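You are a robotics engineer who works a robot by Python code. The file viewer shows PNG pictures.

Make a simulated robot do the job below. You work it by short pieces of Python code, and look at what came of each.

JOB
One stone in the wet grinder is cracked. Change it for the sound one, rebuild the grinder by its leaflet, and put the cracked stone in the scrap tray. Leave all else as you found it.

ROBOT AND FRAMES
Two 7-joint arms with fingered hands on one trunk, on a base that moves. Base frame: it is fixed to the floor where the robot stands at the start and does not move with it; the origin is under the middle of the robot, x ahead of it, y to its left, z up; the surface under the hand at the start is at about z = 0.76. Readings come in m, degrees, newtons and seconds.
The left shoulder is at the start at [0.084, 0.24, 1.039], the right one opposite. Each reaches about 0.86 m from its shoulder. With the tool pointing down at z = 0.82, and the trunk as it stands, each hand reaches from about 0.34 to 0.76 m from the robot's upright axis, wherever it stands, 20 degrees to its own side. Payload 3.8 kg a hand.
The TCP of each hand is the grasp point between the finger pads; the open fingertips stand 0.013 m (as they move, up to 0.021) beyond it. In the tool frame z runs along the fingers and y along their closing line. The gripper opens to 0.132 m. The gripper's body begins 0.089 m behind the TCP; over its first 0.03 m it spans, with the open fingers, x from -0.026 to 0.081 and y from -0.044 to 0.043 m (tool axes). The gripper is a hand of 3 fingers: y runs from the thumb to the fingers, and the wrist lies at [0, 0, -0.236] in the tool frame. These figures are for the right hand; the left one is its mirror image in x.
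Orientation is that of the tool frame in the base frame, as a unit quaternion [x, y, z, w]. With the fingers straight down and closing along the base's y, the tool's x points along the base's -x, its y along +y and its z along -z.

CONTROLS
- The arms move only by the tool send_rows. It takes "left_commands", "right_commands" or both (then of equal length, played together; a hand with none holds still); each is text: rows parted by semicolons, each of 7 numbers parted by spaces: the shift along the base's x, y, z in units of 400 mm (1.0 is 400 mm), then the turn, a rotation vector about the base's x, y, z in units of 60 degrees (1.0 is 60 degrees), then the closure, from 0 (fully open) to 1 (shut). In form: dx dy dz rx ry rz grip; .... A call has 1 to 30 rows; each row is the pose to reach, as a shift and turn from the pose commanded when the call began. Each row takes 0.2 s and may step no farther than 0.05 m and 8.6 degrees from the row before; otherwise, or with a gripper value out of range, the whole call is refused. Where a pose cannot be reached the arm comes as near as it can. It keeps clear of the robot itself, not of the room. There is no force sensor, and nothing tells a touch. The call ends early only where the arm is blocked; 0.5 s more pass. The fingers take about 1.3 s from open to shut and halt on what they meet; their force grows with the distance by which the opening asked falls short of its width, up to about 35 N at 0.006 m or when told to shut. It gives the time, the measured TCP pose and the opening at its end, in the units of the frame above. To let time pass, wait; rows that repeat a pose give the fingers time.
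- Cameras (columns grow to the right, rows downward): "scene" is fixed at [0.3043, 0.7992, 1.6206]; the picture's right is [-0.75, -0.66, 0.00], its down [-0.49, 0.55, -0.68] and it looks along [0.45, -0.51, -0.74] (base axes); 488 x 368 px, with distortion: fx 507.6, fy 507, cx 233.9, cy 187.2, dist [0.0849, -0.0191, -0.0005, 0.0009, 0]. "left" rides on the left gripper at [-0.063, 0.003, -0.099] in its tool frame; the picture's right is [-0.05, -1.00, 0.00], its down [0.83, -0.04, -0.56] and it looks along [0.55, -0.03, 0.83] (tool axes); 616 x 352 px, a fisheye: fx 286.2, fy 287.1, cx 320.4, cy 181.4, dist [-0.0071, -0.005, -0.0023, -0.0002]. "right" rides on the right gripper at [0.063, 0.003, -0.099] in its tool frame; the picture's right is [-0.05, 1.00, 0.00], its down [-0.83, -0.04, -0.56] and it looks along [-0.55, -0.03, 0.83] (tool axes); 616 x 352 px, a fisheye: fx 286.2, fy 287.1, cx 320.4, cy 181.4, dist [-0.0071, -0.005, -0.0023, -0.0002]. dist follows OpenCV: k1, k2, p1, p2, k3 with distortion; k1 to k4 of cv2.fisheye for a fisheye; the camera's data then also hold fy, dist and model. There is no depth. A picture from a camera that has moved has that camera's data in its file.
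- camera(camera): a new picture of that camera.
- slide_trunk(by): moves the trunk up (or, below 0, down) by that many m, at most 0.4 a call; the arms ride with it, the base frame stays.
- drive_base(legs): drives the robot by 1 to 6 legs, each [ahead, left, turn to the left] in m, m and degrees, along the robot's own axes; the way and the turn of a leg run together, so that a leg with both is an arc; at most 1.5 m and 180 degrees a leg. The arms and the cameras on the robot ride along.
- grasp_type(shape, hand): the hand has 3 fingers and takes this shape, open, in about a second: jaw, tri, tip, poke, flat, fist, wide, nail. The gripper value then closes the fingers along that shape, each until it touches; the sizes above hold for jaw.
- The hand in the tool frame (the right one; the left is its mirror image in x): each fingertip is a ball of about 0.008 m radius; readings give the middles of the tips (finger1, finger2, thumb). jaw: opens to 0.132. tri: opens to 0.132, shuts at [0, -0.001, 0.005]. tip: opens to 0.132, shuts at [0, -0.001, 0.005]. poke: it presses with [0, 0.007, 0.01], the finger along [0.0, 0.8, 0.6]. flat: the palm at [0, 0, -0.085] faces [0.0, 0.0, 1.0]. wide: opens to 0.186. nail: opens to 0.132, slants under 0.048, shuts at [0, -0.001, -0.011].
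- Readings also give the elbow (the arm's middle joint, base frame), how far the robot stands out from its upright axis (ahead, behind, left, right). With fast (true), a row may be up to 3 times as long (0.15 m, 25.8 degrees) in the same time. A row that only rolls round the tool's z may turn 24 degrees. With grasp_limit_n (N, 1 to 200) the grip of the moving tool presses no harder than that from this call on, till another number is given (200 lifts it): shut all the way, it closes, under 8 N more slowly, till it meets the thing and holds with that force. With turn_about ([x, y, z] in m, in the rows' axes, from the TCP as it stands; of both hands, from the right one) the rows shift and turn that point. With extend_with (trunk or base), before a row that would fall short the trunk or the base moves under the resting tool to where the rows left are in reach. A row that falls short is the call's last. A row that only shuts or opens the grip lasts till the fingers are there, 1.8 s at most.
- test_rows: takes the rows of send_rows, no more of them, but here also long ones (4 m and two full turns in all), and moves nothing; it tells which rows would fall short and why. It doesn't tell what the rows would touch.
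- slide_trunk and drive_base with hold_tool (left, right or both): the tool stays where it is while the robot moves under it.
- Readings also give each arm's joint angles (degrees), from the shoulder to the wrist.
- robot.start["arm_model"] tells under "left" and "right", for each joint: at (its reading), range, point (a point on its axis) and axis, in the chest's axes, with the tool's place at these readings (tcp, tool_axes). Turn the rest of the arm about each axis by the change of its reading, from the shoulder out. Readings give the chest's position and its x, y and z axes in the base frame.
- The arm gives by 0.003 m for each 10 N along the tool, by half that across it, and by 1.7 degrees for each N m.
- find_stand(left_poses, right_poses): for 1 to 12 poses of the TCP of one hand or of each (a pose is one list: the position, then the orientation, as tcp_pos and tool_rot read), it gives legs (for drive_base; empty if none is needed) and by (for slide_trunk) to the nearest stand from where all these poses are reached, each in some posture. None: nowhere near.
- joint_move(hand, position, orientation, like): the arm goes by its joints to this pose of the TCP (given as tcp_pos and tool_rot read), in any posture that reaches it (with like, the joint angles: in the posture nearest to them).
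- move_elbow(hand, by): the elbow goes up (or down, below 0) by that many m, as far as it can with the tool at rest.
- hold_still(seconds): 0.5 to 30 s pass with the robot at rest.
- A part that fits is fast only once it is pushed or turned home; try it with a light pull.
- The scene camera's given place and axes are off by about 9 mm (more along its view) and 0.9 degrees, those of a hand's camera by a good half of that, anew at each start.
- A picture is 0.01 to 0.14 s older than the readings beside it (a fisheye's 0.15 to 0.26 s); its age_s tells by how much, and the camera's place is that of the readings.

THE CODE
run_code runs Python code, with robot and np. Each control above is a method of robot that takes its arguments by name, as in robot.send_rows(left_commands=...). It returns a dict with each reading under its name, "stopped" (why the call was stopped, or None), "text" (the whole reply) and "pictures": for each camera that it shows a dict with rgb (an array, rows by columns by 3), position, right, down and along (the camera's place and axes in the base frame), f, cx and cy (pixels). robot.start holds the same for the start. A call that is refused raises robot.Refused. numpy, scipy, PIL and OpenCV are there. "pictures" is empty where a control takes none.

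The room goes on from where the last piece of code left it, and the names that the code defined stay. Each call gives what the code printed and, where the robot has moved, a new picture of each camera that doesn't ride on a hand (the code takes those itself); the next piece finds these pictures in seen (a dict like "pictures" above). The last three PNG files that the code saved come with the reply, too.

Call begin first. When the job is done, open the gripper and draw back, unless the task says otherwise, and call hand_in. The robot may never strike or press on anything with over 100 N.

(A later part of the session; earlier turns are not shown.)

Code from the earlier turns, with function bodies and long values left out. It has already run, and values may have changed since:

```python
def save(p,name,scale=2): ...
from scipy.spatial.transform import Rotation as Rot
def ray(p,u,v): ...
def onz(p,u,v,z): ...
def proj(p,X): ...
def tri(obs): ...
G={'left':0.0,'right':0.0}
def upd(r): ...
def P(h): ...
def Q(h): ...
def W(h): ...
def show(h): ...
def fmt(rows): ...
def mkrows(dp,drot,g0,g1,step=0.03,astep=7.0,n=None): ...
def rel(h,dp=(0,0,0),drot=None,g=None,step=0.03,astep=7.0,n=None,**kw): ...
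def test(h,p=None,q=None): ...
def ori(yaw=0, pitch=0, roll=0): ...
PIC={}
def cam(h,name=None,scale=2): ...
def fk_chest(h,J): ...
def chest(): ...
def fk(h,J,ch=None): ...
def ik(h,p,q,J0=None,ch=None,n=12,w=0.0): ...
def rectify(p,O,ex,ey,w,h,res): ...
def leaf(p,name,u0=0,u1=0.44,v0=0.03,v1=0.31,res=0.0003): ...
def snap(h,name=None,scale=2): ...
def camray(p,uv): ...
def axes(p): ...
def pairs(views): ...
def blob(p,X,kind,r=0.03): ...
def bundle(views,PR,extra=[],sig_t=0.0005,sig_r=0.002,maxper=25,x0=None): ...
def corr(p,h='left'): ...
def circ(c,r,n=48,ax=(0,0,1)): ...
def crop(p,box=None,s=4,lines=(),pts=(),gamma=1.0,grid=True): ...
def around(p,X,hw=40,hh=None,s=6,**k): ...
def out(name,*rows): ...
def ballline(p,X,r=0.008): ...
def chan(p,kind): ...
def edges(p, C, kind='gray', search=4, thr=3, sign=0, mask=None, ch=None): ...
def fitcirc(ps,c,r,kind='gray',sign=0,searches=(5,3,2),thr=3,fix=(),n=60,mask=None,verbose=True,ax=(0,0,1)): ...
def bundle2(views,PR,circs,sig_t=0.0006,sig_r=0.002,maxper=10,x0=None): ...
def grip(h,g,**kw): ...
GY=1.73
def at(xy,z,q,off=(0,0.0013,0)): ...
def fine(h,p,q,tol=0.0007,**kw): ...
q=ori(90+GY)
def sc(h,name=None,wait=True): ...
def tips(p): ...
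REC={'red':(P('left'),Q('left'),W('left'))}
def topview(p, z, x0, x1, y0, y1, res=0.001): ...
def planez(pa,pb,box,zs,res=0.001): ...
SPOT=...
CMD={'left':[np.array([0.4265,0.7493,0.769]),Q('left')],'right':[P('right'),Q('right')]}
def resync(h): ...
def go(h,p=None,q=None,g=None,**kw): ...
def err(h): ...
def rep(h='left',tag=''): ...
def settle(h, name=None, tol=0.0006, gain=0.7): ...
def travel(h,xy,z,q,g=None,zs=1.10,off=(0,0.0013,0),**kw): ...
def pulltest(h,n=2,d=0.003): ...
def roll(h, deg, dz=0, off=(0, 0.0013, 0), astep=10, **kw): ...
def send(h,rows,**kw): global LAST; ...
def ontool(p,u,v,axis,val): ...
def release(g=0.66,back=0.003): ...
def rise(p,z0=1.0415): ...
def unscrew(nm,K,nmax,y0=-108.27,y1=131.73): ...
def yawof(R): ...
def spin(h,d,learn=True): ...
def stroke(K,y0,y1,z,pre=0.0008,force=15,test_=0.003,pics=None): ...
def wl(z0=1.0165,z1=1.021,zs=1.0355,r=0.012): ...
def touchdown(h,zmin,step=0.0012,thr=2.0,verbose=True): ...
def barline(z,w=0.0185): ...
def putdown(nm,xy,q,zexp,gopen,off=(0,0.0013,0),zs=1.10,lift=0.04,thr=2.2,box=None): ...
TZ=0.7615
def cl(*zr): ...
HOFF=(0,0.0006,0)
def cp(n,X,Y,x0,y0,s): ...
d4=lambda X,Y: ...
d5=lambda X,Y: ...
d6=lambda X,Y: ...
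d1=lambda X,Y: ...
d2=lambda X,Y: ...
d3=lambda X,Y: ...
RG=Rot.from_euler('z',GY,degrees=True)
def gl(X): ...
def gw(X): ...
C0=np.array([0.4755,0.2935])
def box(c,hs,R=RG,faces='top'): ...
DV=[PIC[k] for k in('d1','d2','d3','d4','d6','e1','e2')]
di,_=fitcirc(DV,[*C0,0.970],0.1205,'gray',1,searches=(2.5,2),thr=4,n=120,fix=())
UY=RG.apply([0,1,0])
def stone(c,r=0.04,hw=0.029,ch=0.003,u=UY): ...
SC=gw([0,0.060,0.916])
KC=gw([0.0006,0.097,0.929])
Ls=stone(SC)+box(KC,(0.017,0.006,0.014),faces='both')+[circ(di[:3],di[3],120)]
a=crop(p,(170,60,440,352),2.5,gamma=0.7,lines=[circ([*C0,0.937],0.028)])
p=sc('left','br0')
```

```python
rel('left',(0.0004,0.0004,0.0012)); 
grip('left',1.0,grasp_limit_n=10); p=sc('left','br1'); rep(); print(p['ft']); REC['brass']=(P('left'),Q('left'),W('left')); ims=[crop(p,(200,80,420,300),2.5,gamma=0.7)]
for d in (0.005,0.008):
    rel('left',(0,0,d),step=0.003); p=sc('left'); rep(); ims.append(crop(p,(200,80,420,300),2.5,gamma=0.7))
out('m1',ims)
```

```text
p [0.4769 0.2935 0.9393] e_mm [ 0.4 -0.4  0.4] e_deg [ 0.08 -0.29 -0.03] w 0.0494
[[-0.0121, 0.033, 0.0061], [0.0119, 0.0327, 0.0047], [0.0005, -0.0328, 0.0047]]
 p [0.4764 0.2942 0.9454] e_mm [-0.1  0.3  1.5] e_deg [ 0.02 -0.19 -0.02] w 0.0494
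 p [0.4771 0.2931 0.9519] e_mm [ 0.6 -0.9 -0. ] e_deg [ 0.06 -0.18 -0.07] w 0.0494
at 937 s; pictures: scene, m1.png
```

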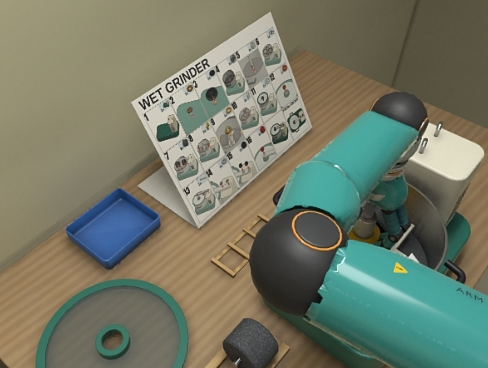

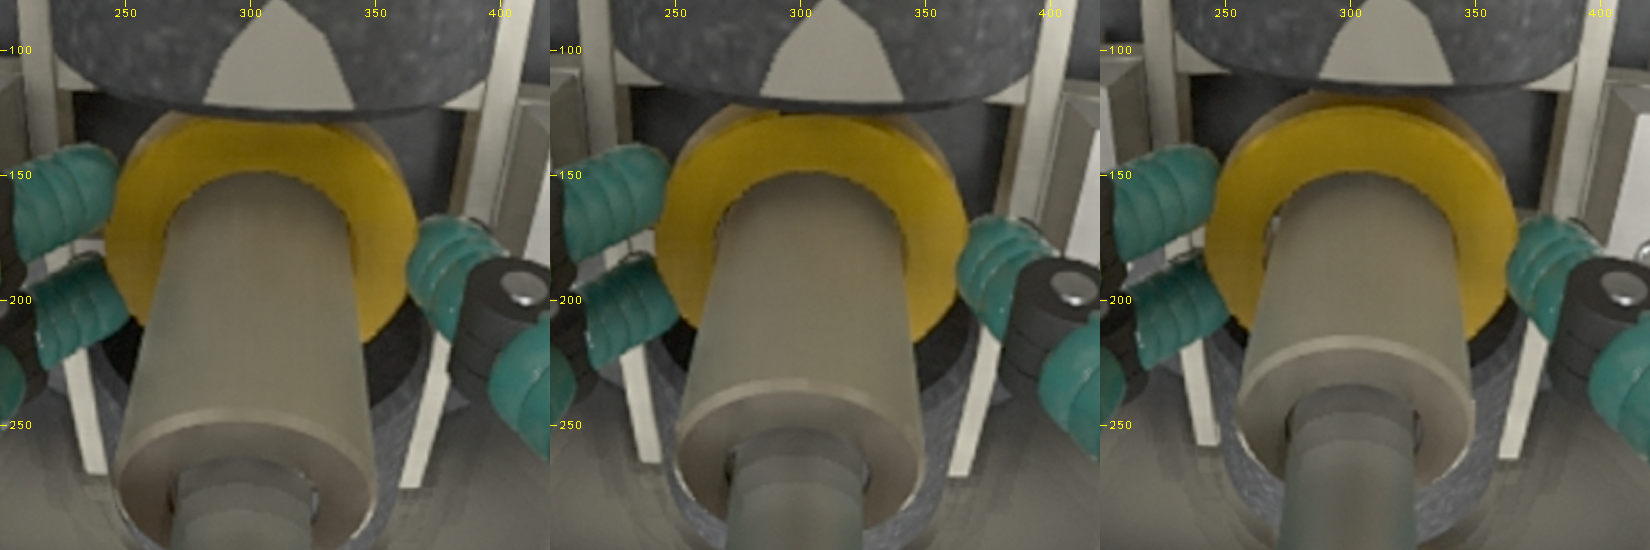

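```python
rel('left',(0,0,0.03),step=0.004); p=sc('left'); rep(); assert err('left')[0][2]>-3 and W('left')>0.045
rel('left',(0,0,0.03),step=0.004); p=sc('left','br2'); rep(); assert err('left')[0][2]>-3 and W('left')>0.045
rel('left',(0,0,0.06),step=0.008); p=sc('left','br3'); rep(); out('m2',crop(p,(170,20,440,280),4,gamma=0.7))
SPOT['brass']=(0.665,0.48)
go('left',at((0.60,0.47),1.07,q,HOFF),q,step=0.025)
test('left',at(SPOT['brass'],0.775,q,HOFF),q)
```

```text
p [0.4769 0.2924 0.982 ] e_mm [ 0.4 -1.5  0.1] e_deg [ 0.04 -0.2  -0.05] w 0.0493
 p [0.4759 0.2937 1.013 ] e_mm [-0.6 -0.2  1.1] e_deg [ 0.07 -0.16 -0.08] w 0.0493
 p [0.4762 0.2934 1.0745] e_mm [-0.3 -0.6  2.6] e_deg [ 0.06 -0.14 -0.05] w 0.0493
every row is in reach
left fingertips at the last pose, as now bent (base frame): [[0.633, 0.489, 0.769], [0.633, 0.465, 0.769], [0.699, 0.479, 0.77]]
at 947 s; pictures: scene, m2.png
```

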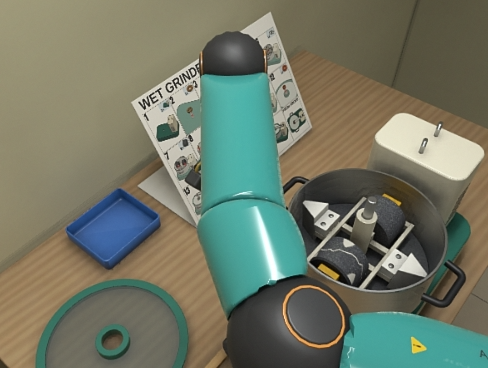

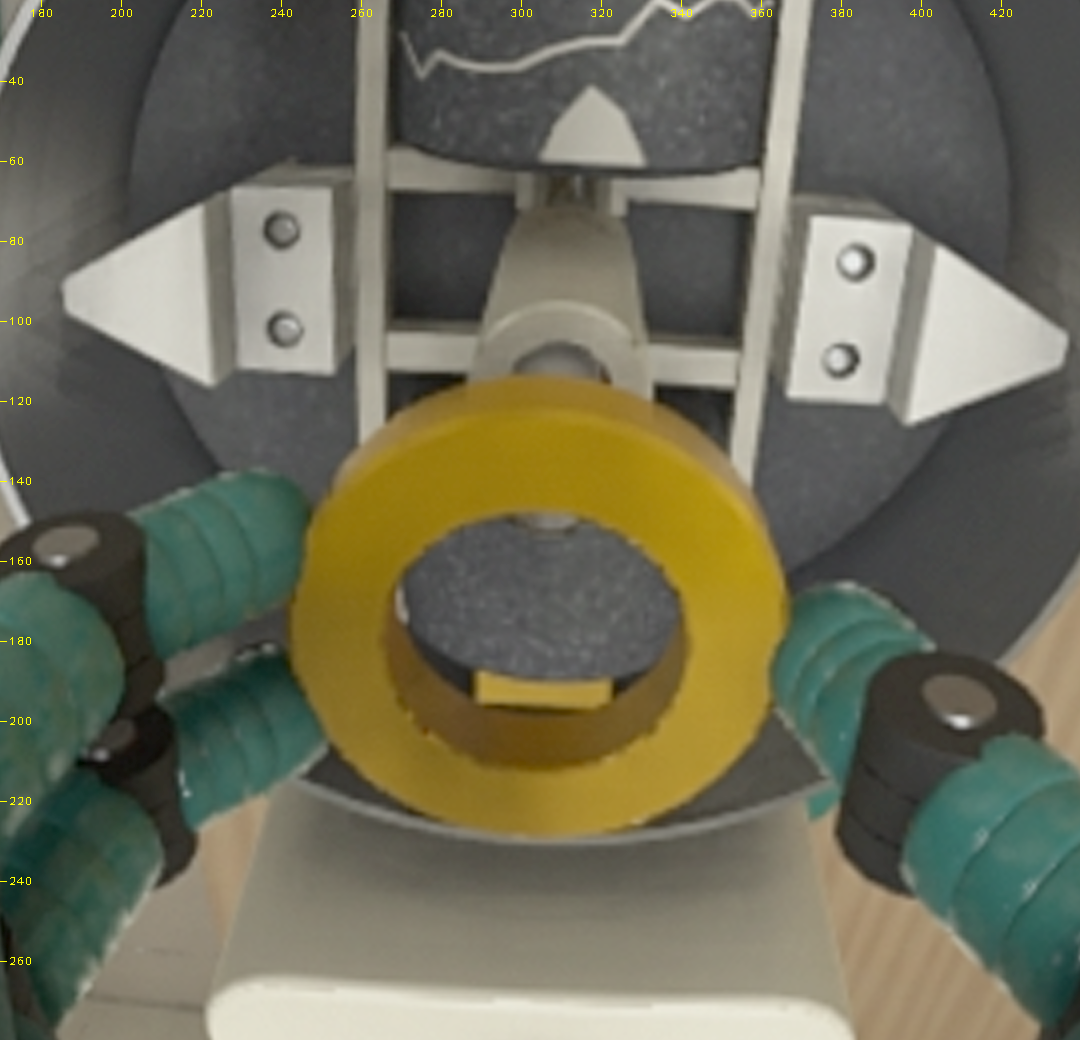

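```python
go('left',at(SPOT['brass'],1.0,q,HOFF),q,step=0.025); go('left',at(SPOT['brass'],0.86,q,HOFF),q,step=0.02); show('left')
putdown('brass',SPOT['brass'],q,TZ+0.0128,0.45,off=HOFF,zs=0.80,thr=2.6,box=(130,40,480,330),lift=0.05)
```

```text
left t=950.5 p=[0.666  0.4785 0.8603] x=[ 0.028 -1.    -0.003] y=[-1.    -0.028 -0.003] z=[ 0.003  0.003 -1.   ] w=0.0492 J=[88.4, 46.9, -83.8, 62.8, -85.3, 76.0, 35.6] elb=[0.4092, 0.6127, 1.1652] stop=None
touch [(0.777, 0.9), (0.7761, 1.2), (0.7758, 2.1), (0.7747, 2.2), (0.7747, 3.4)]
 p [0.6656 0.4794 0.7757] e_mm [ 0.  -0.6  2. ] e_deg [ 0.14 -0.19 -0.08] w 0.0493
at 963 s; pictures: scene, m1.png
```

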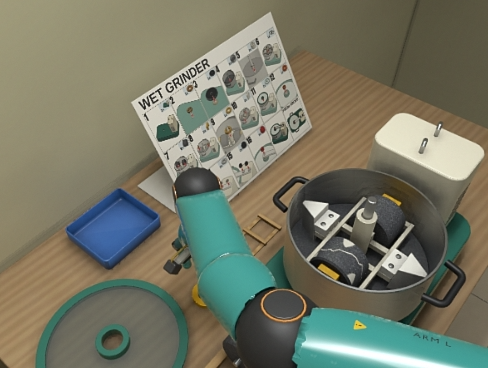

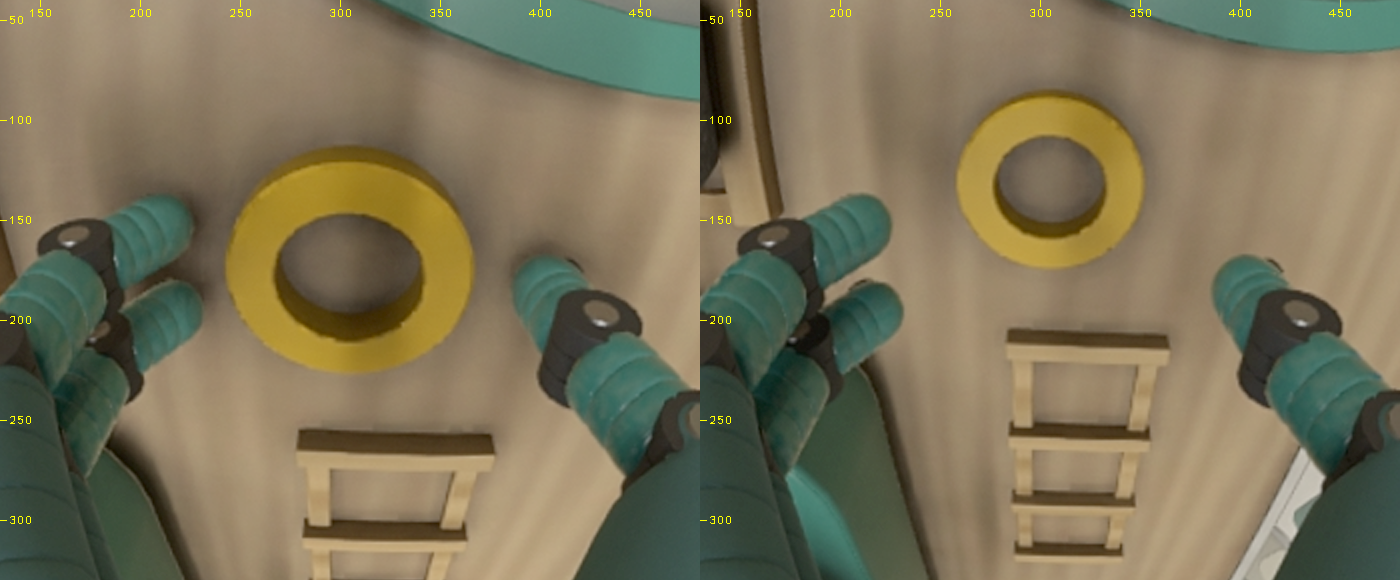

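```python
p=PIC['brass_put1']; print(p['ft'][0],ontool(p,166,157.5,0,-0.021),ontool(p,430,197.5,0,-0.009))
p=PIC['lid1']; print(p['ft'],ontool(p,197.5,154.5,0,-0.021),ontool(p,135.5,205.5,0,-0.022),ontool(p,405,194.5,0,-0.009),ontool(p,473,246,0,-0.010))
def digit(kind,h):
    if kind=='f':
        hs=[0.0177,0.028,0.044,0.074]; tip=(h,0.005)
        d=(np.interp(h,[0,*hs],[0.017,0.032,0.040,0.051,0.069]),np.interp(h,[0,*hs],[-0.011,-0.013,-0.0145,-0.017,-0.0197])); m=(np.interp(h,hs,[0.043,0.047,0.051,0.057]),-0.047)
    else:
        hs=[0.02,0.03,0.046,0.075]; tip=(-h,0.004)
        d=(-np.interp(h,hs,[0.0296,0.038,0.051,0.072]),-0.016); m=(-np.interp(h,hs,[0.0495,0.052,0.055,0.0586]),-0.044)
    return tip,d,m
def hand_spheres(h1,h2,ht):
    S=[]
    for nm,x,kind,h in(('A',-0.012,'f',h1),('B',0.012,'f',h2),('T',0,'t',ht)):
        t,d,m=[np.array([x,*a]) for a in digit(kind,h)]
        S+=[(nm,t+(d-t)*s,0.0078) for s in(0,.33,.66)]+[(nm,d+[dx,0,0],0.009) for dx in(-0.003,0.003)]+[(nm,d+(m-d)*s,0.0095) for s in(.33,.66)]+[(nm,m,0.013)]
    return S
def d_stone(X):
    r=np.hypot(X[0],X[2]-0.916); y=abs(X[1]-0.060); a=np.array([r-0.038,y-0.027]); return np.linalg.norm(np.maximum(a,0))+min(a.max(),0)-0.002
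def d_wall(X):
    a=np.array([0.1212-np.hypot(X[0],X[1]),X[2]-0.970]); return a[0] if a[1]<0 else np.hypot(max(a[0],0),a[1])
def d_keep(X):
    a=np.abs(X-[0.0003,0.097,0.929])-[0.017,0.006,0.014]; return np.linalg.norm(np.maximum(a,0))+min(a.max(),0)
def kpose(phi,lean): return Rot.from_euler('x',lean,degrees=True)*ori(90+phi)   # local frame; lean>0: wrist toward the middle
def evalp(t,phi,lean,h):
    R=kpose(phi,lean); o={}
    for nm,c,r in hand_spheres(h,h,h):
        X=t+R.apply(c)
        for k,f in(('stone',d_stone),('wall',d_wall),('keep',d_keep)): o[nm+k]=min(o.get(nm+k,9),f(X)-r)
    res={}
    for nm in 'ATB':
        for hh in np.arange(h,0.004,-0.0005):
            sp=[(c,r) for n,c,r in hand_spheres(hh,hh,hh) if n==nm]; dk=min(d_keep(t+R.apply(c))-r for c,r in sp); ds=min(d_stone(t+R.apply(c))-r for c,r in sp)
            o[nm+'path']=min(o.get(nm+'path',9),ds) if nm!='B' else 9
            if dk<0 or (nm=='B' and ds<0): break
        res[nm]=(hh,t+R.apply(sp[0][0]))
    return o,res
best=[]
for phi in (8,10,12,14):
  for lean in (0,6,12):
    for h in (0.036,0.039,0.042):
      for yT in (0.097,0.0985,0.100):
        R=kpose(phi,lean); ht=h-0.0045; t=np.array([0.0251,yT,0.938])-R.apply([0,-ht,0.004]); o,res=evalp(t,phi,lean,h)
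        if res['A'][0]>0.006 and res['A'][1][1]<0.1025: best.append((min(o.values()),phi,lean,h,yT,t,min(o,key=o.get),res))
best.sort(key=lambda b:-b[0])
for b in best[:8]: print(round(b[0]*1000,1),b[1:7],'A',b[7]['A'],'B',round(b[7]['B'][0],4))
```

```text
[-0.0117, 0.0446, 0.0058] [-0.021   0.0533 -0.0167] [-0.009  -0.049  -0.0173]
[[-0.0119, 0.0269, 0.0031], [0.0126, 0.0286, 0.0051], [-0.0009, -0.0305, 0.0021]] [-0.021   0.0409 -0.0137] [-0.022   0.0495 -0.0468] [-0.009  -0.0386 -0.016 ] [-0.01   -0.0559 -0.0452]
1.0 (14, 6, 0.042, 0.1, array([-0.0113,  0.0906,  0.941 ]), 'Apath') A (np.float64(0.010499999999999975), array([-0.0244,  0.1001,  0.937 ])) B 0.037
0.9 (14, 12, 0.042, 0.1, array([-0.0113,  0.0903,  0.94  ]), 'Apath') A (np.float64(0.010499999999999975), array([-0.0244,  0.1002,  0.937 ])) B 0.038
0.9 (12, 12, 0.042, 0.0985, array([-0.0116,  0.09  ,  0.9403]), 'Tpath') A (np.float64(0.010499999999999975), array([-0.0243,  0.1004,  0.9374])) B 0.0365
0.3 (14, 0, 0.039, 0.1, array([-0.0084,  0.0917,  0.942 ]), 'Bstone') A (np.float64(0.013499999999999977), array([-0.0244,  0.1   ,  0.937 ])) B 0.0385
0.3 (12, 12, 0.042, 0.1, array([-0.0116,  0.0915,  0.9403]), 'Awall') A (np.float64(0.010499999999999975), array([-0.0243,  0.1019,  0.9374])) B 0.0365
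0.1 (10, 12, 0.039, 0.0985, array([-0.0089,  0.0918,  0.9407]), 'Bstone') A (np.float64(0.013499999999999977), array([-0.0243,  0.1021,  0.9377])) B 0.0385
0.1 (12, 0, 0.039, 0.097, array([-0.0086,  0.0898,  0.942 ]), 'Apath') A (np.float64(0.013499999999999977), array([-0.0243,  0.0988,  0.937 ])) B 0.0375
0.1 (12, 6, 0.039, 0.097, array([-0.0086,  0.0894,  0.9412]), 'Bstone') A (np.float64(0.013499999999999977), array([-0.0243,  0.0989,  0.9372])) B 0.0385
at 963 s; pictures: none, as the robot has not moved
```

```python
Rl=kpose(13,8); h=0.041; tl=np.array([0.0251,0.099,0.938])-Rl.apply([0,-(h-0.0045),0.004]); o,res=evalp(tl,13,8,h); print(tl,{k:round(v*1000,1) for k,v in o.items()},res)
QK=RG*Rl; PK=gw(tl)
go('left',[0.665,0.48,1.04],q,step=0.025)
go('left',[PK[0],PK[1],1.04],QK,g=0.5,step=0.025); settle('left',gain=0.7)
go('left',[PK[0],PK[1],0.975],QK,step=0.012); p=settle('left','kp0',gain=0.6); rep(); print(p['ft']); show('left')
LK=box(KC,(0.017,0.006,0.014))
out('m1',crop(p,(170,40,440,260),5,gamma=0.7,lines=LK+[ballline(p,t+[0,0,PK[2]-0.975]) for t in tips(p)]))
```

```text
[-0.0105  0.0903  0.9408] {'Astone': np.float64(10.1), 'Awall': np.float64(1.9), 'Akeep': np.float64(28.6), 'Bstone': np.float64(2.8), 'Bwall': np.float64(23.7), 'Bkeep': np.float64(29.5), 'Tstone': np.float64(3.2), 'Twall': np.float64(5.0), 'Tkeep': np.float64(4.4), 'Apath': np.float64(1.1), 'Tpath': np.float64(1.9), 'Bpath': 9000} {'A': (np.float64(0.011499999999999976), array([-0.0244,  0.1   ,  0.9371])), 'T': (np.float64(0.0365), array([0.0251, 0.099 , 0.938 ])), 'B': (np.float64(0.0375), array([-0.0443,  0.0711,  0.9331]))}
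 p [0.4623 0.3828 0.9761] e_mm [ 0.  -0.6  1.1] e_deg [ 0.2   0.14 -0.12] w 0.0657
[[-0.013, 0.0409, 0.0054], [0.0119, 0.0418, 0.0055], [-0.0003, -0.0417, 0.0047]]
left t=970.4 p=[0.4623 0.3828 0.9761] x=[ 0.252 -0.958 -0.14 ] y=[-0.968 -0.25  -0.03 ] z=[-0.006  0.143 -0.99 ] w=0.0657 J=[105.0, 56.1, -85.1, 116.5, -81.2, 86.8, 96.0] elb=[0.392, 0.6334, 1.2613] stop=None
at 970 s; pictures: scene, m1.png
```

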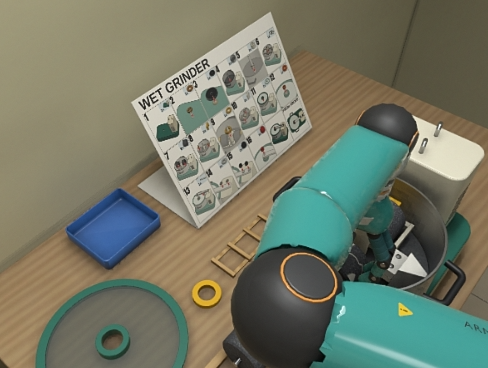

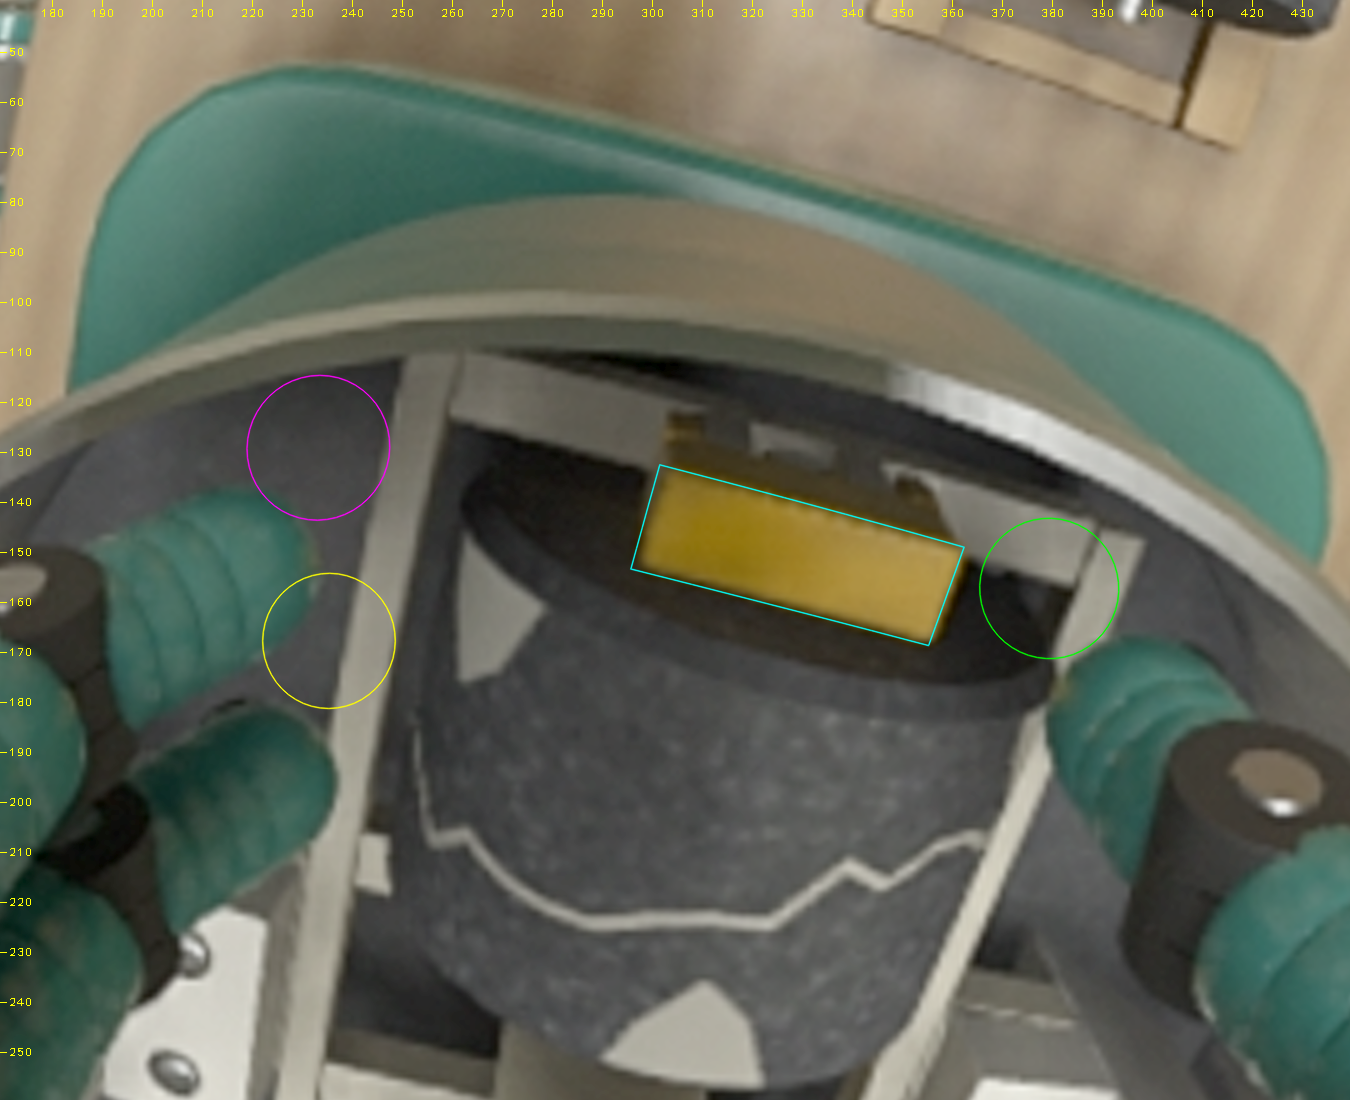

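```python
go('left',PK+[0,0.0003,0.012],QK,step=0.005); p=sc('left'); rep()
go('left',PK+[0,0.0003,-0.0005],QK,step=0.004); p=sc('left','kp1'); rep(); a=crop(p,(190,100,440,260),5,gamma=0.7,lines=LK)
assert abs(err('left')[0]).max()<3
grip('left',1.0,grasp_limit_n=7); p=sc('left','kp2'); rep(); print(p['ft'],[gl(t).round(4) for t in tips(p)]); REC['keep']=(P('left'),Q('left'),W('left'))
out('m1',a,crop(p,(190,100,440,260),5,gamma=0.7,lines=LK))
```

```text
p [0.4636 0.3831 0.9533] e_mm [ 1.2 -0.7  0.5] e_deg [ 0.27  0.11 -0.15] w 0.0657
 p [0.4626 0.3833 0.9403] e_mm [ 0.3 -0.4 -0.1] e_deg [ 0.24  0.13 -0.09] w 0.0657
 p [0.4624 0.3832 0.9405] e_mm [ 0.1 -0.6  0.2] e_deg [ 0.18  0.19 -0.13] w 0.0399
[[-0.0121, 0.0081, 0.0063], [0.012, 0.0338, 0.005], [-0.0003, -0.0372, 0.0038]] [array([-0.021 ,  0.1008,  0.9357]), array([-0.0407,  0.0717,  0.9329]), array([0.0258, 0.0991, 0.9378])]
at 978 s; pictures: scene, m1.png
```

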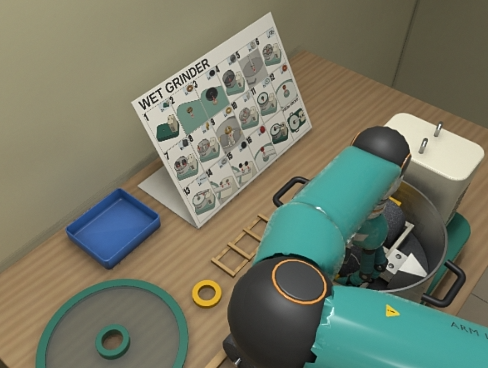

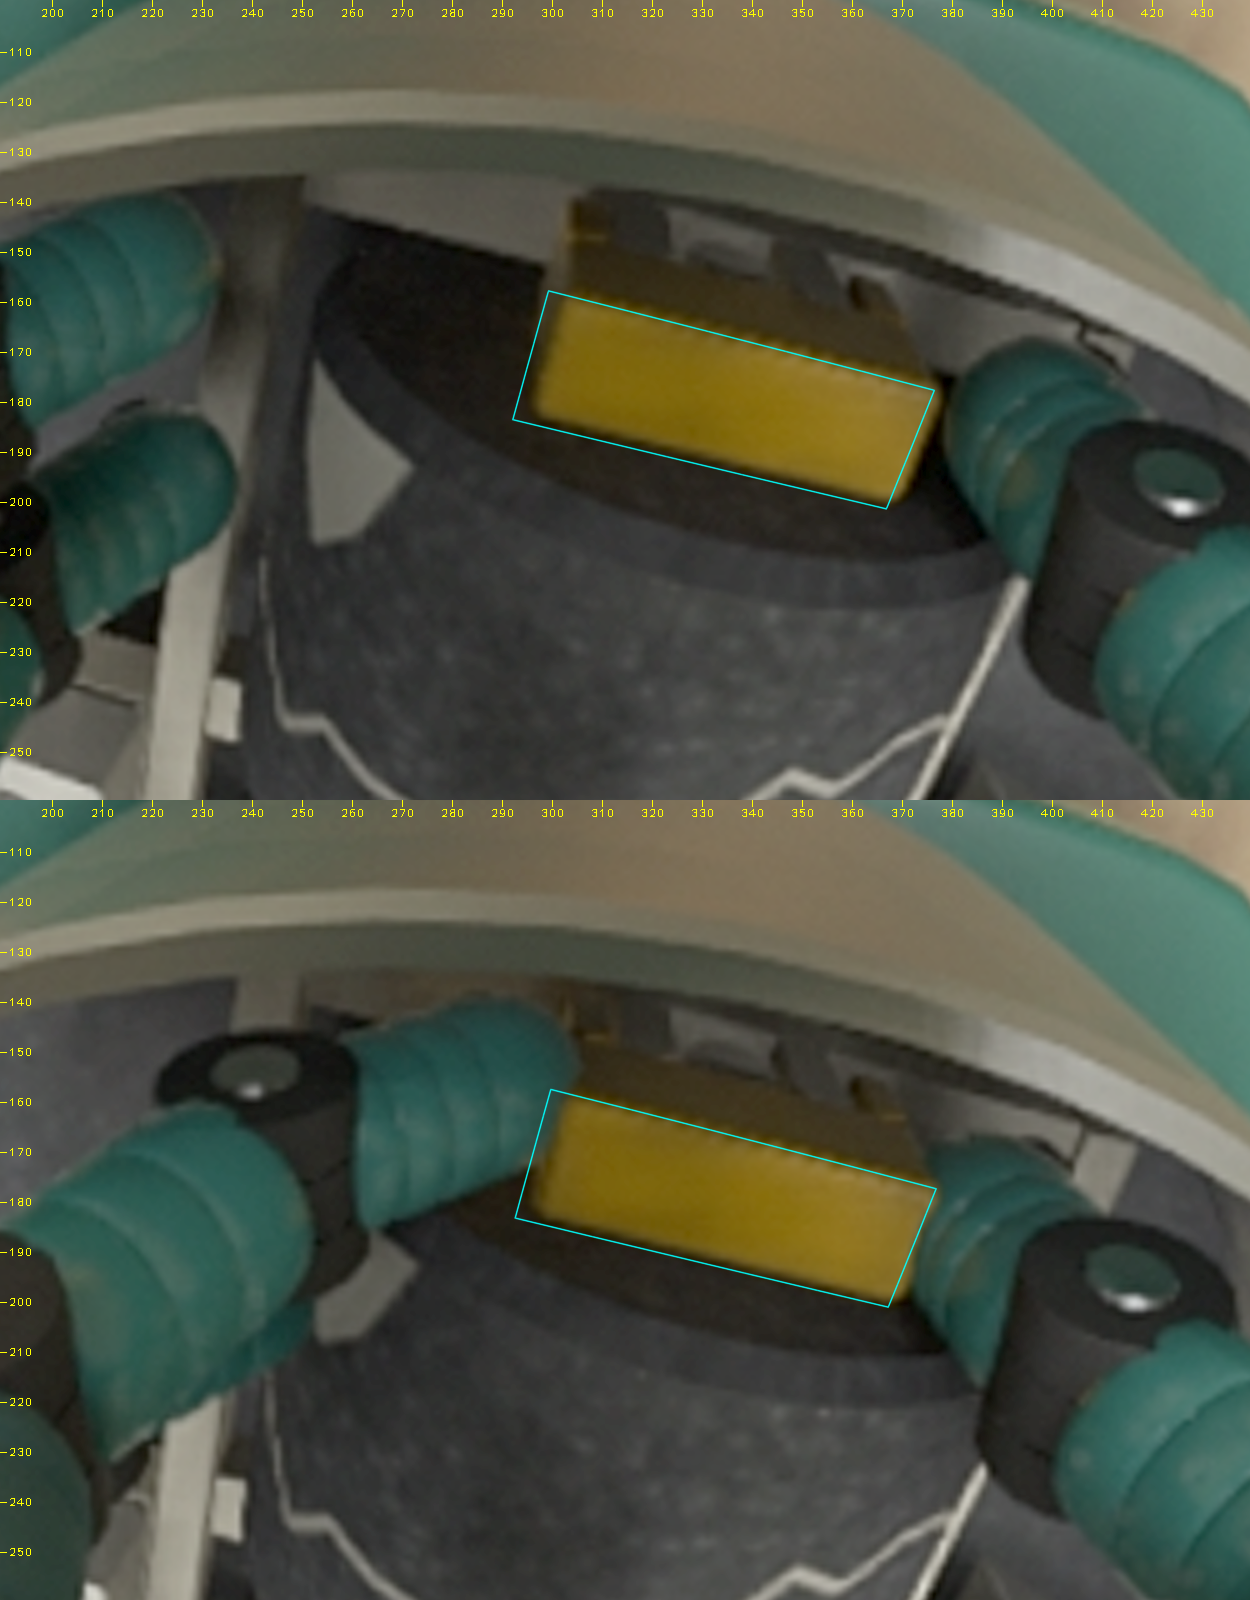

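```python
ims=[]
for d in (0.003,0.003,0.003):
    rel('left',(0,0,d),step=0.0015); p=sc('left'); rep(); print(p['ft']); ims.append(crop(p,(220,110,420,240),4,gamma=0.7,lines=LK))
out('m1',ims[:2],ims[2:])
```

```text
p [0.4619 0.3825 0.9426] e_mm [-0.4 -1.3 -0.8] e_deg [ 0.08  0.3  -0.15] w 0.039
[[-0.0122, 0.0086, 0.0059], [0.0117, 0.0315, 0.005], [-0.0001, -0.0365, 0.0038]]
 p [0.4614 0.3831 0.9456] e_mm [-0.9 -0.7 -0.7] e_deg [ 0.07  0.21 -0.09] w 0.0386
[[-0.0122, 0.0086, 0.0059], [0.0116, 0.0327, 0.0061], [-0.0001, -0.0365, 0.0038]]
 p [0.4627 0.3824 0.9477] e_mm [ 0.3 -1.3 -1.6] e_deg [ 0.07  0.22 -0.15] w 0.0377
[[-0.0122, 0.0086, 0.0059], [0.0116, 0.0303, 0.0057], [-0.0001, -0.0365, 0.0038]]
at 982 s; pictures: scene, m1.png
```

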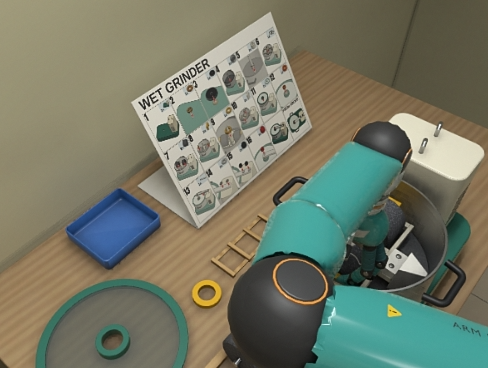

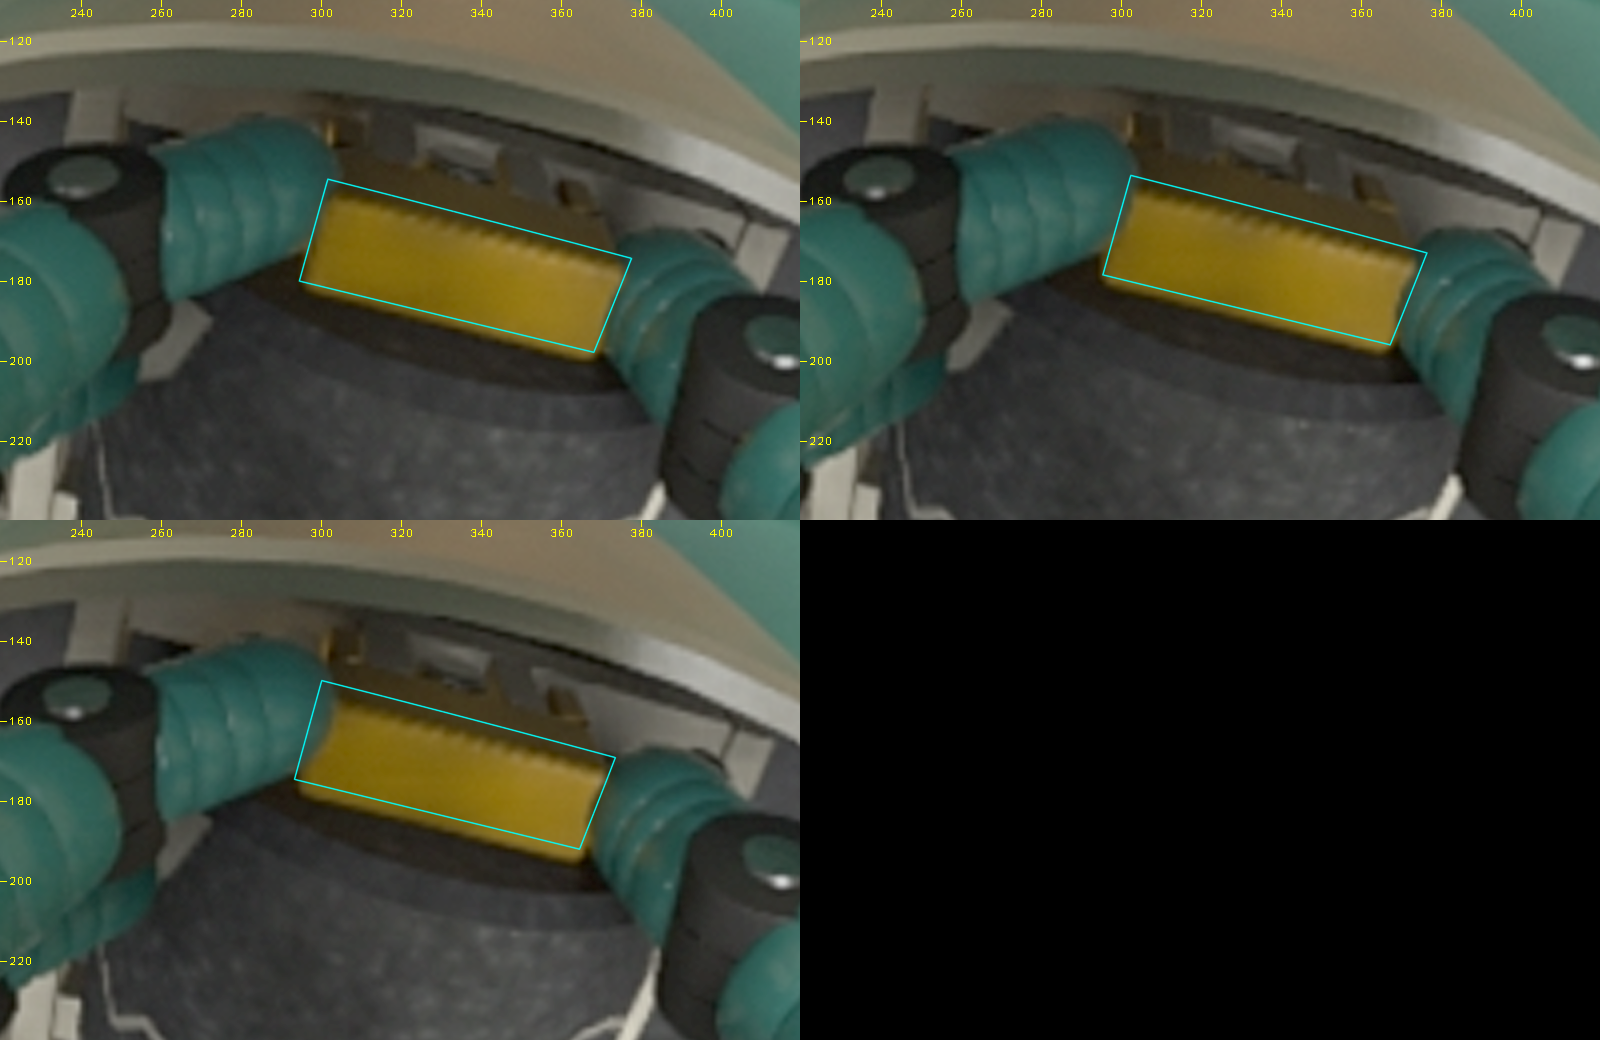

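```python
grip('left',0.5); p=sc('left'); rep(); a=crop(p,(220,110,420,240),4,gamma=0.7,lines=LK)
go('left',PK+[0.0003,0.0003,-0.001],QK,step=0.004); p=sc('left','kp3'); rep(); b=crop(p,(220,110,420,240),4,gamma=0.7,lines=LK)
out('m1',[a,b],[crop(PIC['kp1'],(220,110,420,240),4,gamma=0.7,lines=LK)])
```

```text
p [0.4622 0.3831 0.9496] e_mm [-0.2 -0.7  0.3] e_deg [ 0.14  0.19 -0.09] w 0.0673
 p [0.4627 0.384  0.9392] e_mm [ 0.1  0.3 -0.6] e_deg [ 0.1   0.08 -0.02] w 0.0673
at 985 s; pictures: scene, m1.png
```

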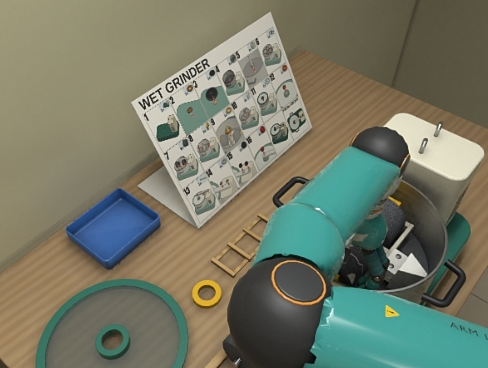

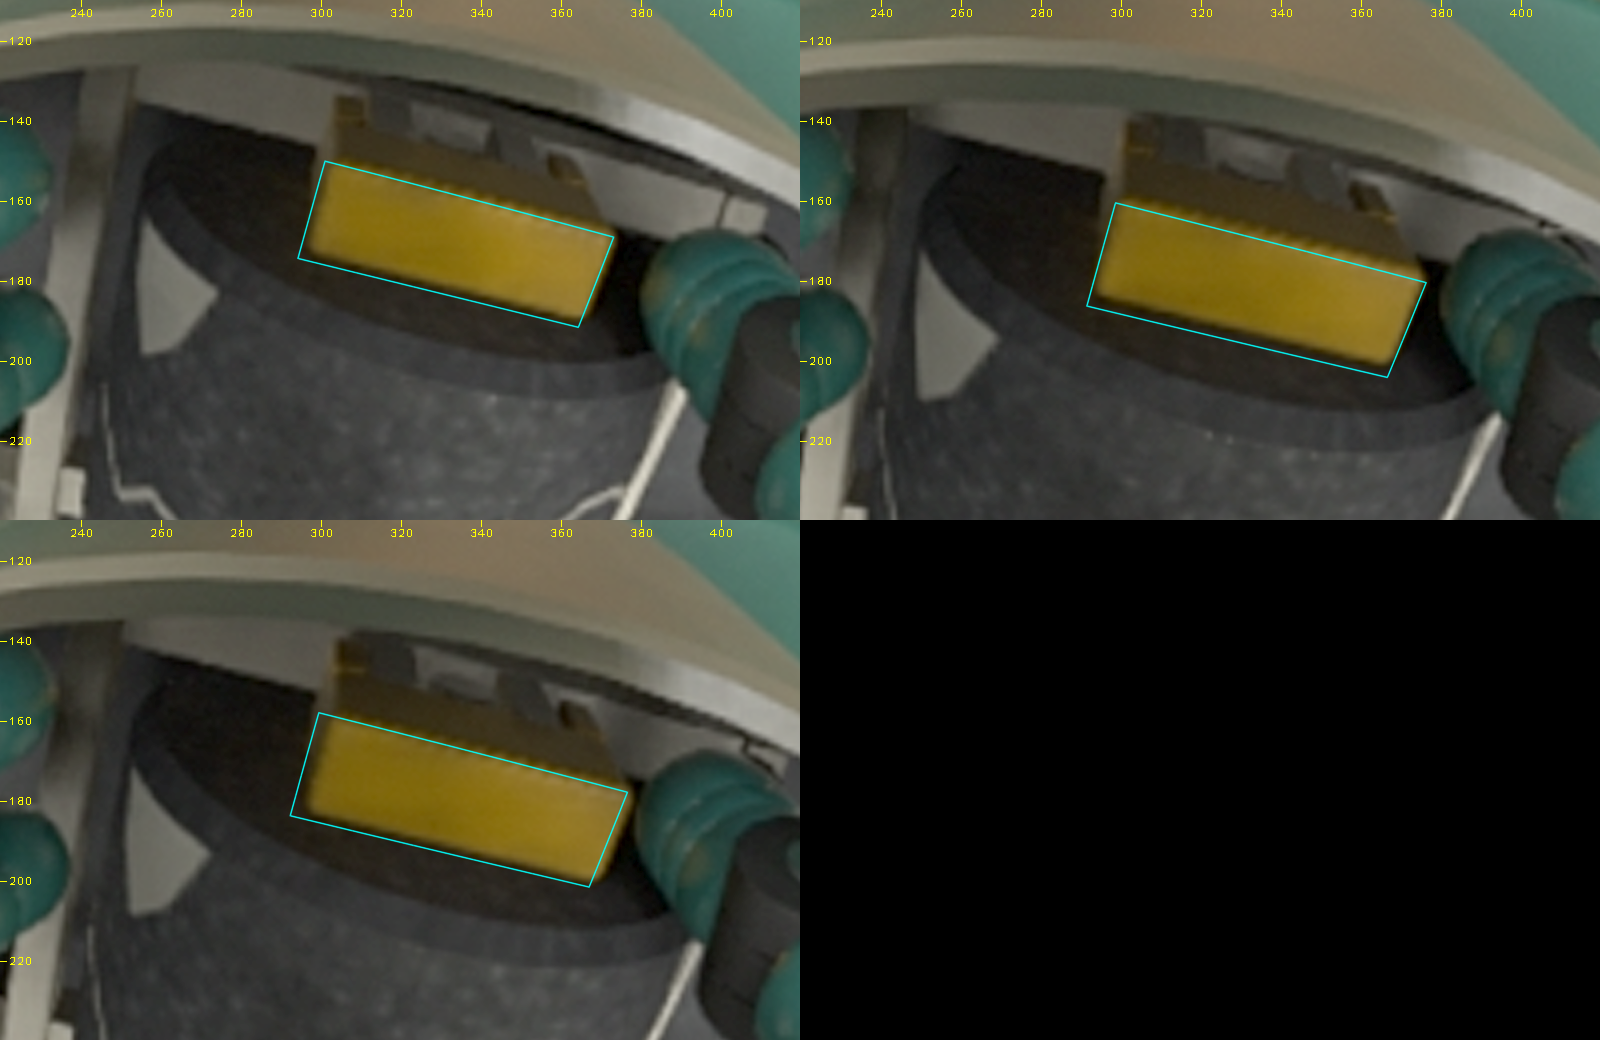

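```python
QK=RG*kpose(14,8)
go('left',PK+[0.0003,-0.0012,-0.0012],QK); p=sc('left'); rep()
grip('left',1.0,grasp_limit_n=20); p=sc('left','kp4'); rep(); print(p['ft'],[gl(t).round(4) for t in tips(p)]); REC['keep']=(P('left'),Q('left'),W('left'))
ims=[crop(p,(220,110,420,240),4,gamma=0.7,lines=LK)]
for d in (0.003,0.003):
    rel('left',(0,0,d),step=0.0015); p=sc('left'); rep(); print(p['ft']); ims.append(crop(p,(220,110,420,240),4,gamma=0.7,lines=LK))
out('m1',ims[:2],ims[2:])
```

```text
p [0.4636 0.3815 0.9394] e_mm [ 1.  -0.8 -0.2] e_deg [-0.23 -0.08 -0.05] w 0.0673
 p [0.4636 0.3816 0.9395] e_mm [ 0.9 -0.6 -0.1] e_deg [-0.23 -0.14 -0.16] w 0.0435
[[-0.0126, 0.0107, 0.0051], [0.0121, 0.0356, 0.006], [-0.0002, -0.0381, 0.004]] [array([-0.0227,  0.0987,  0.9357]), array([-0.0409,  0.0692,  0.9307]), array([0.0277, 0.0982, 0.9369])]
 p [0.4621 0.382  0.9418] e_mm [-0.5 -0.2 -0.8] e_deg [-0.34  0.08 -0.23] w 0.0382
[[-0.0118, 0.0101, 0.0066], [0.0124, 0.033, 0.0053], [0.0007, -0.0342, 0.003]]
 p [0.4626 0.3816 0.9461] e_mm [ 0.  -0.6  0.5] e_deg [-0.26  0.08 -0.26] w 0.0363
[[-0.0118, 0.0101, 0.0066], [0.0121, 0.0308, 0.0057], [-0.0001, -0.0339, 0.0042]]
at 991 s; pictures: scene, m1.png
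```

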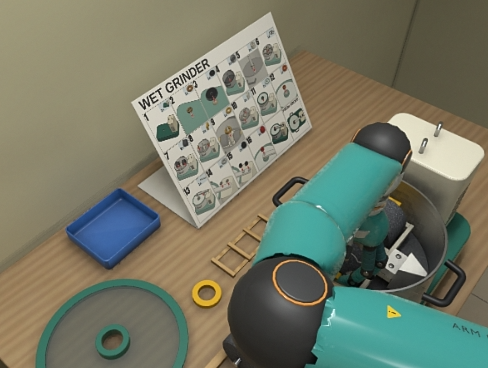

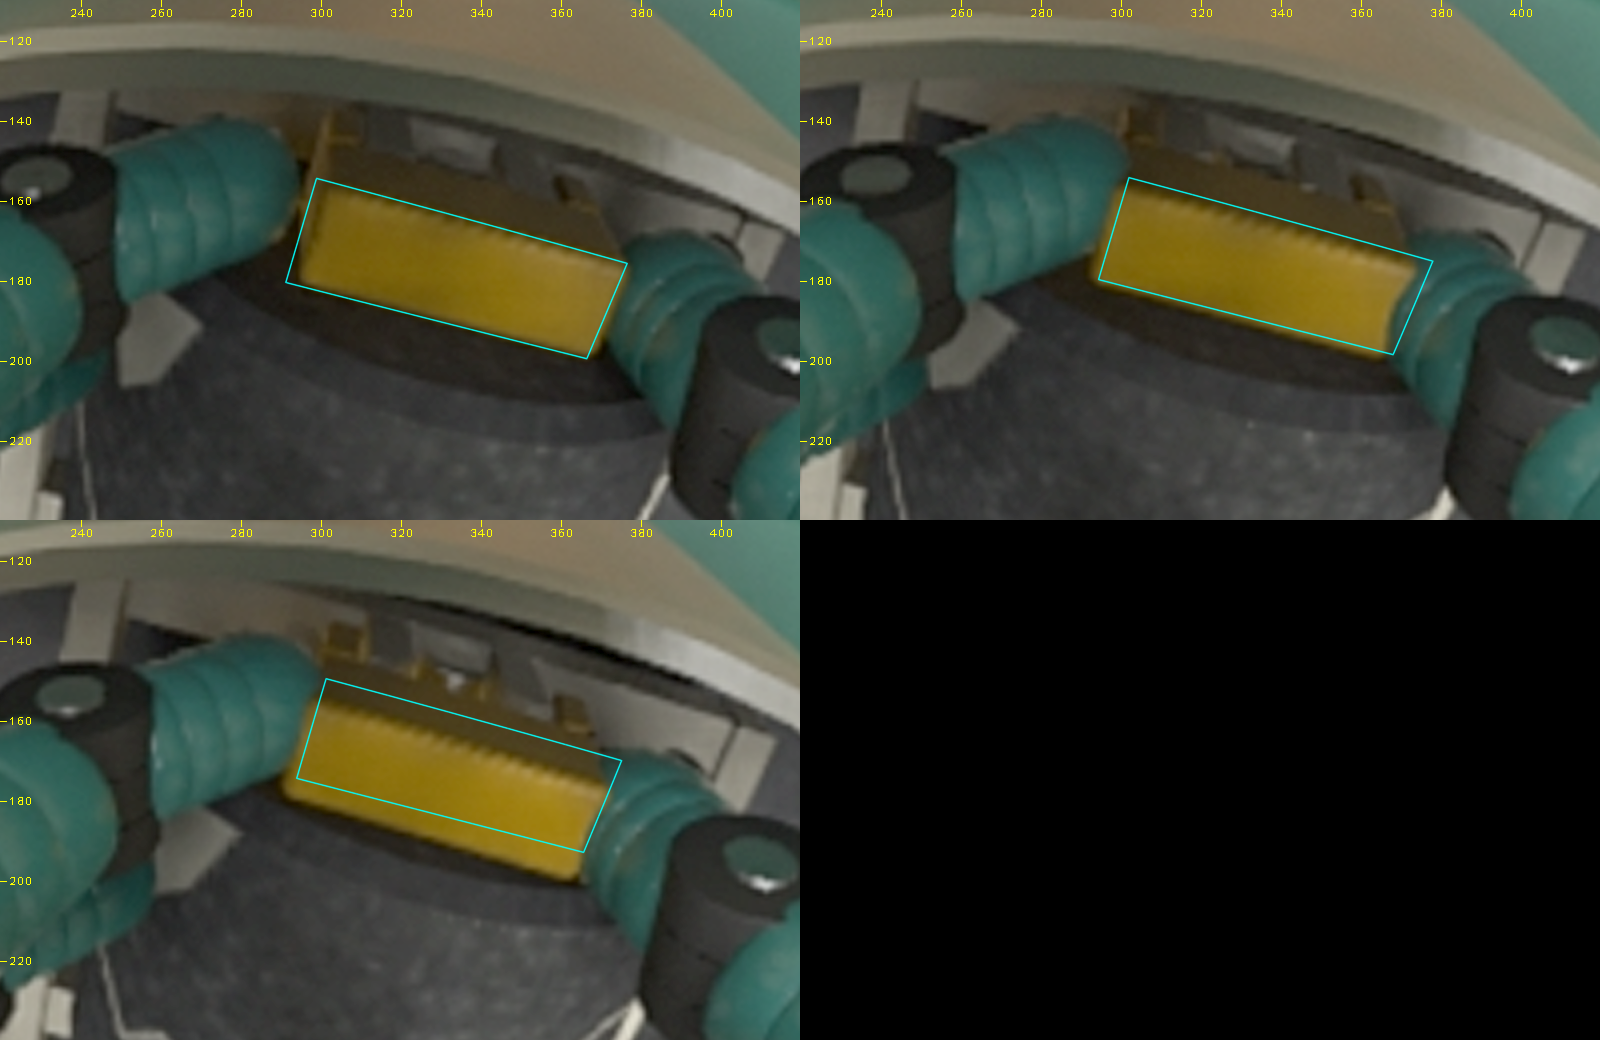

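```python
ims=[]
for d in (0.004,0.004,0.005,0.006):
    rel('left',(0,0,d),step=0.0015); p=sc('left'); rep(); print(p['ft']); ims.append(crop(p,(220,100,420,230),4,gamma=0.7))
    if np.linalg.norm(np.array(p['ft'][0])-p['ft'][2])<0.040: print('lost?'); break
out('m1',ims[:2],ims[2:] or ims[:1])
```

```text
p [0.4622 0.3819 0.9494] e_mm [-0.4 -0.4 -0.2] e_deg [-0.28 -0.06 -0.21] w 0.0353
[[-0.0118, 0.0101, 0.0066], [0.0123, 0.0285, 0.0056], [0.0002, -0.0331, 0.0032]]
 p [0.4631 0.3809 0.9546] e_mm [ 0.5 -1.4  0.9] e_deg [-0.19 -0.14 -0.07] w 0.0361
[[-0.0123, 0.0103, 0.0056], [0.0118, 0.0259, 0.0042], [0.0001, -0.034, 0.004]]
 p [0.4627 0.3815 0.9587] e_mm [ 0.1 -0.8  0.1] e_deg [-0.17 -0.14 -0.12] w 0.0361
[[-0.0123, 0.0103, 0.0056], [0.0118, 0.0259, 0.0042], [0.0001, -0.034, 0.004]]
 p [0.4629 0.3823 0.9659] e_mm [0.3 0.  1.3] e_deg [-0.2  -0.12 -0.07] w 0.0361
[[-0.0123, 0.0103, 0.0056], [0.0118, 0.0259, 0.0042], [0.0001, -0.034, 0.004]]
at 997 s; pictures: scene, m1.png
```

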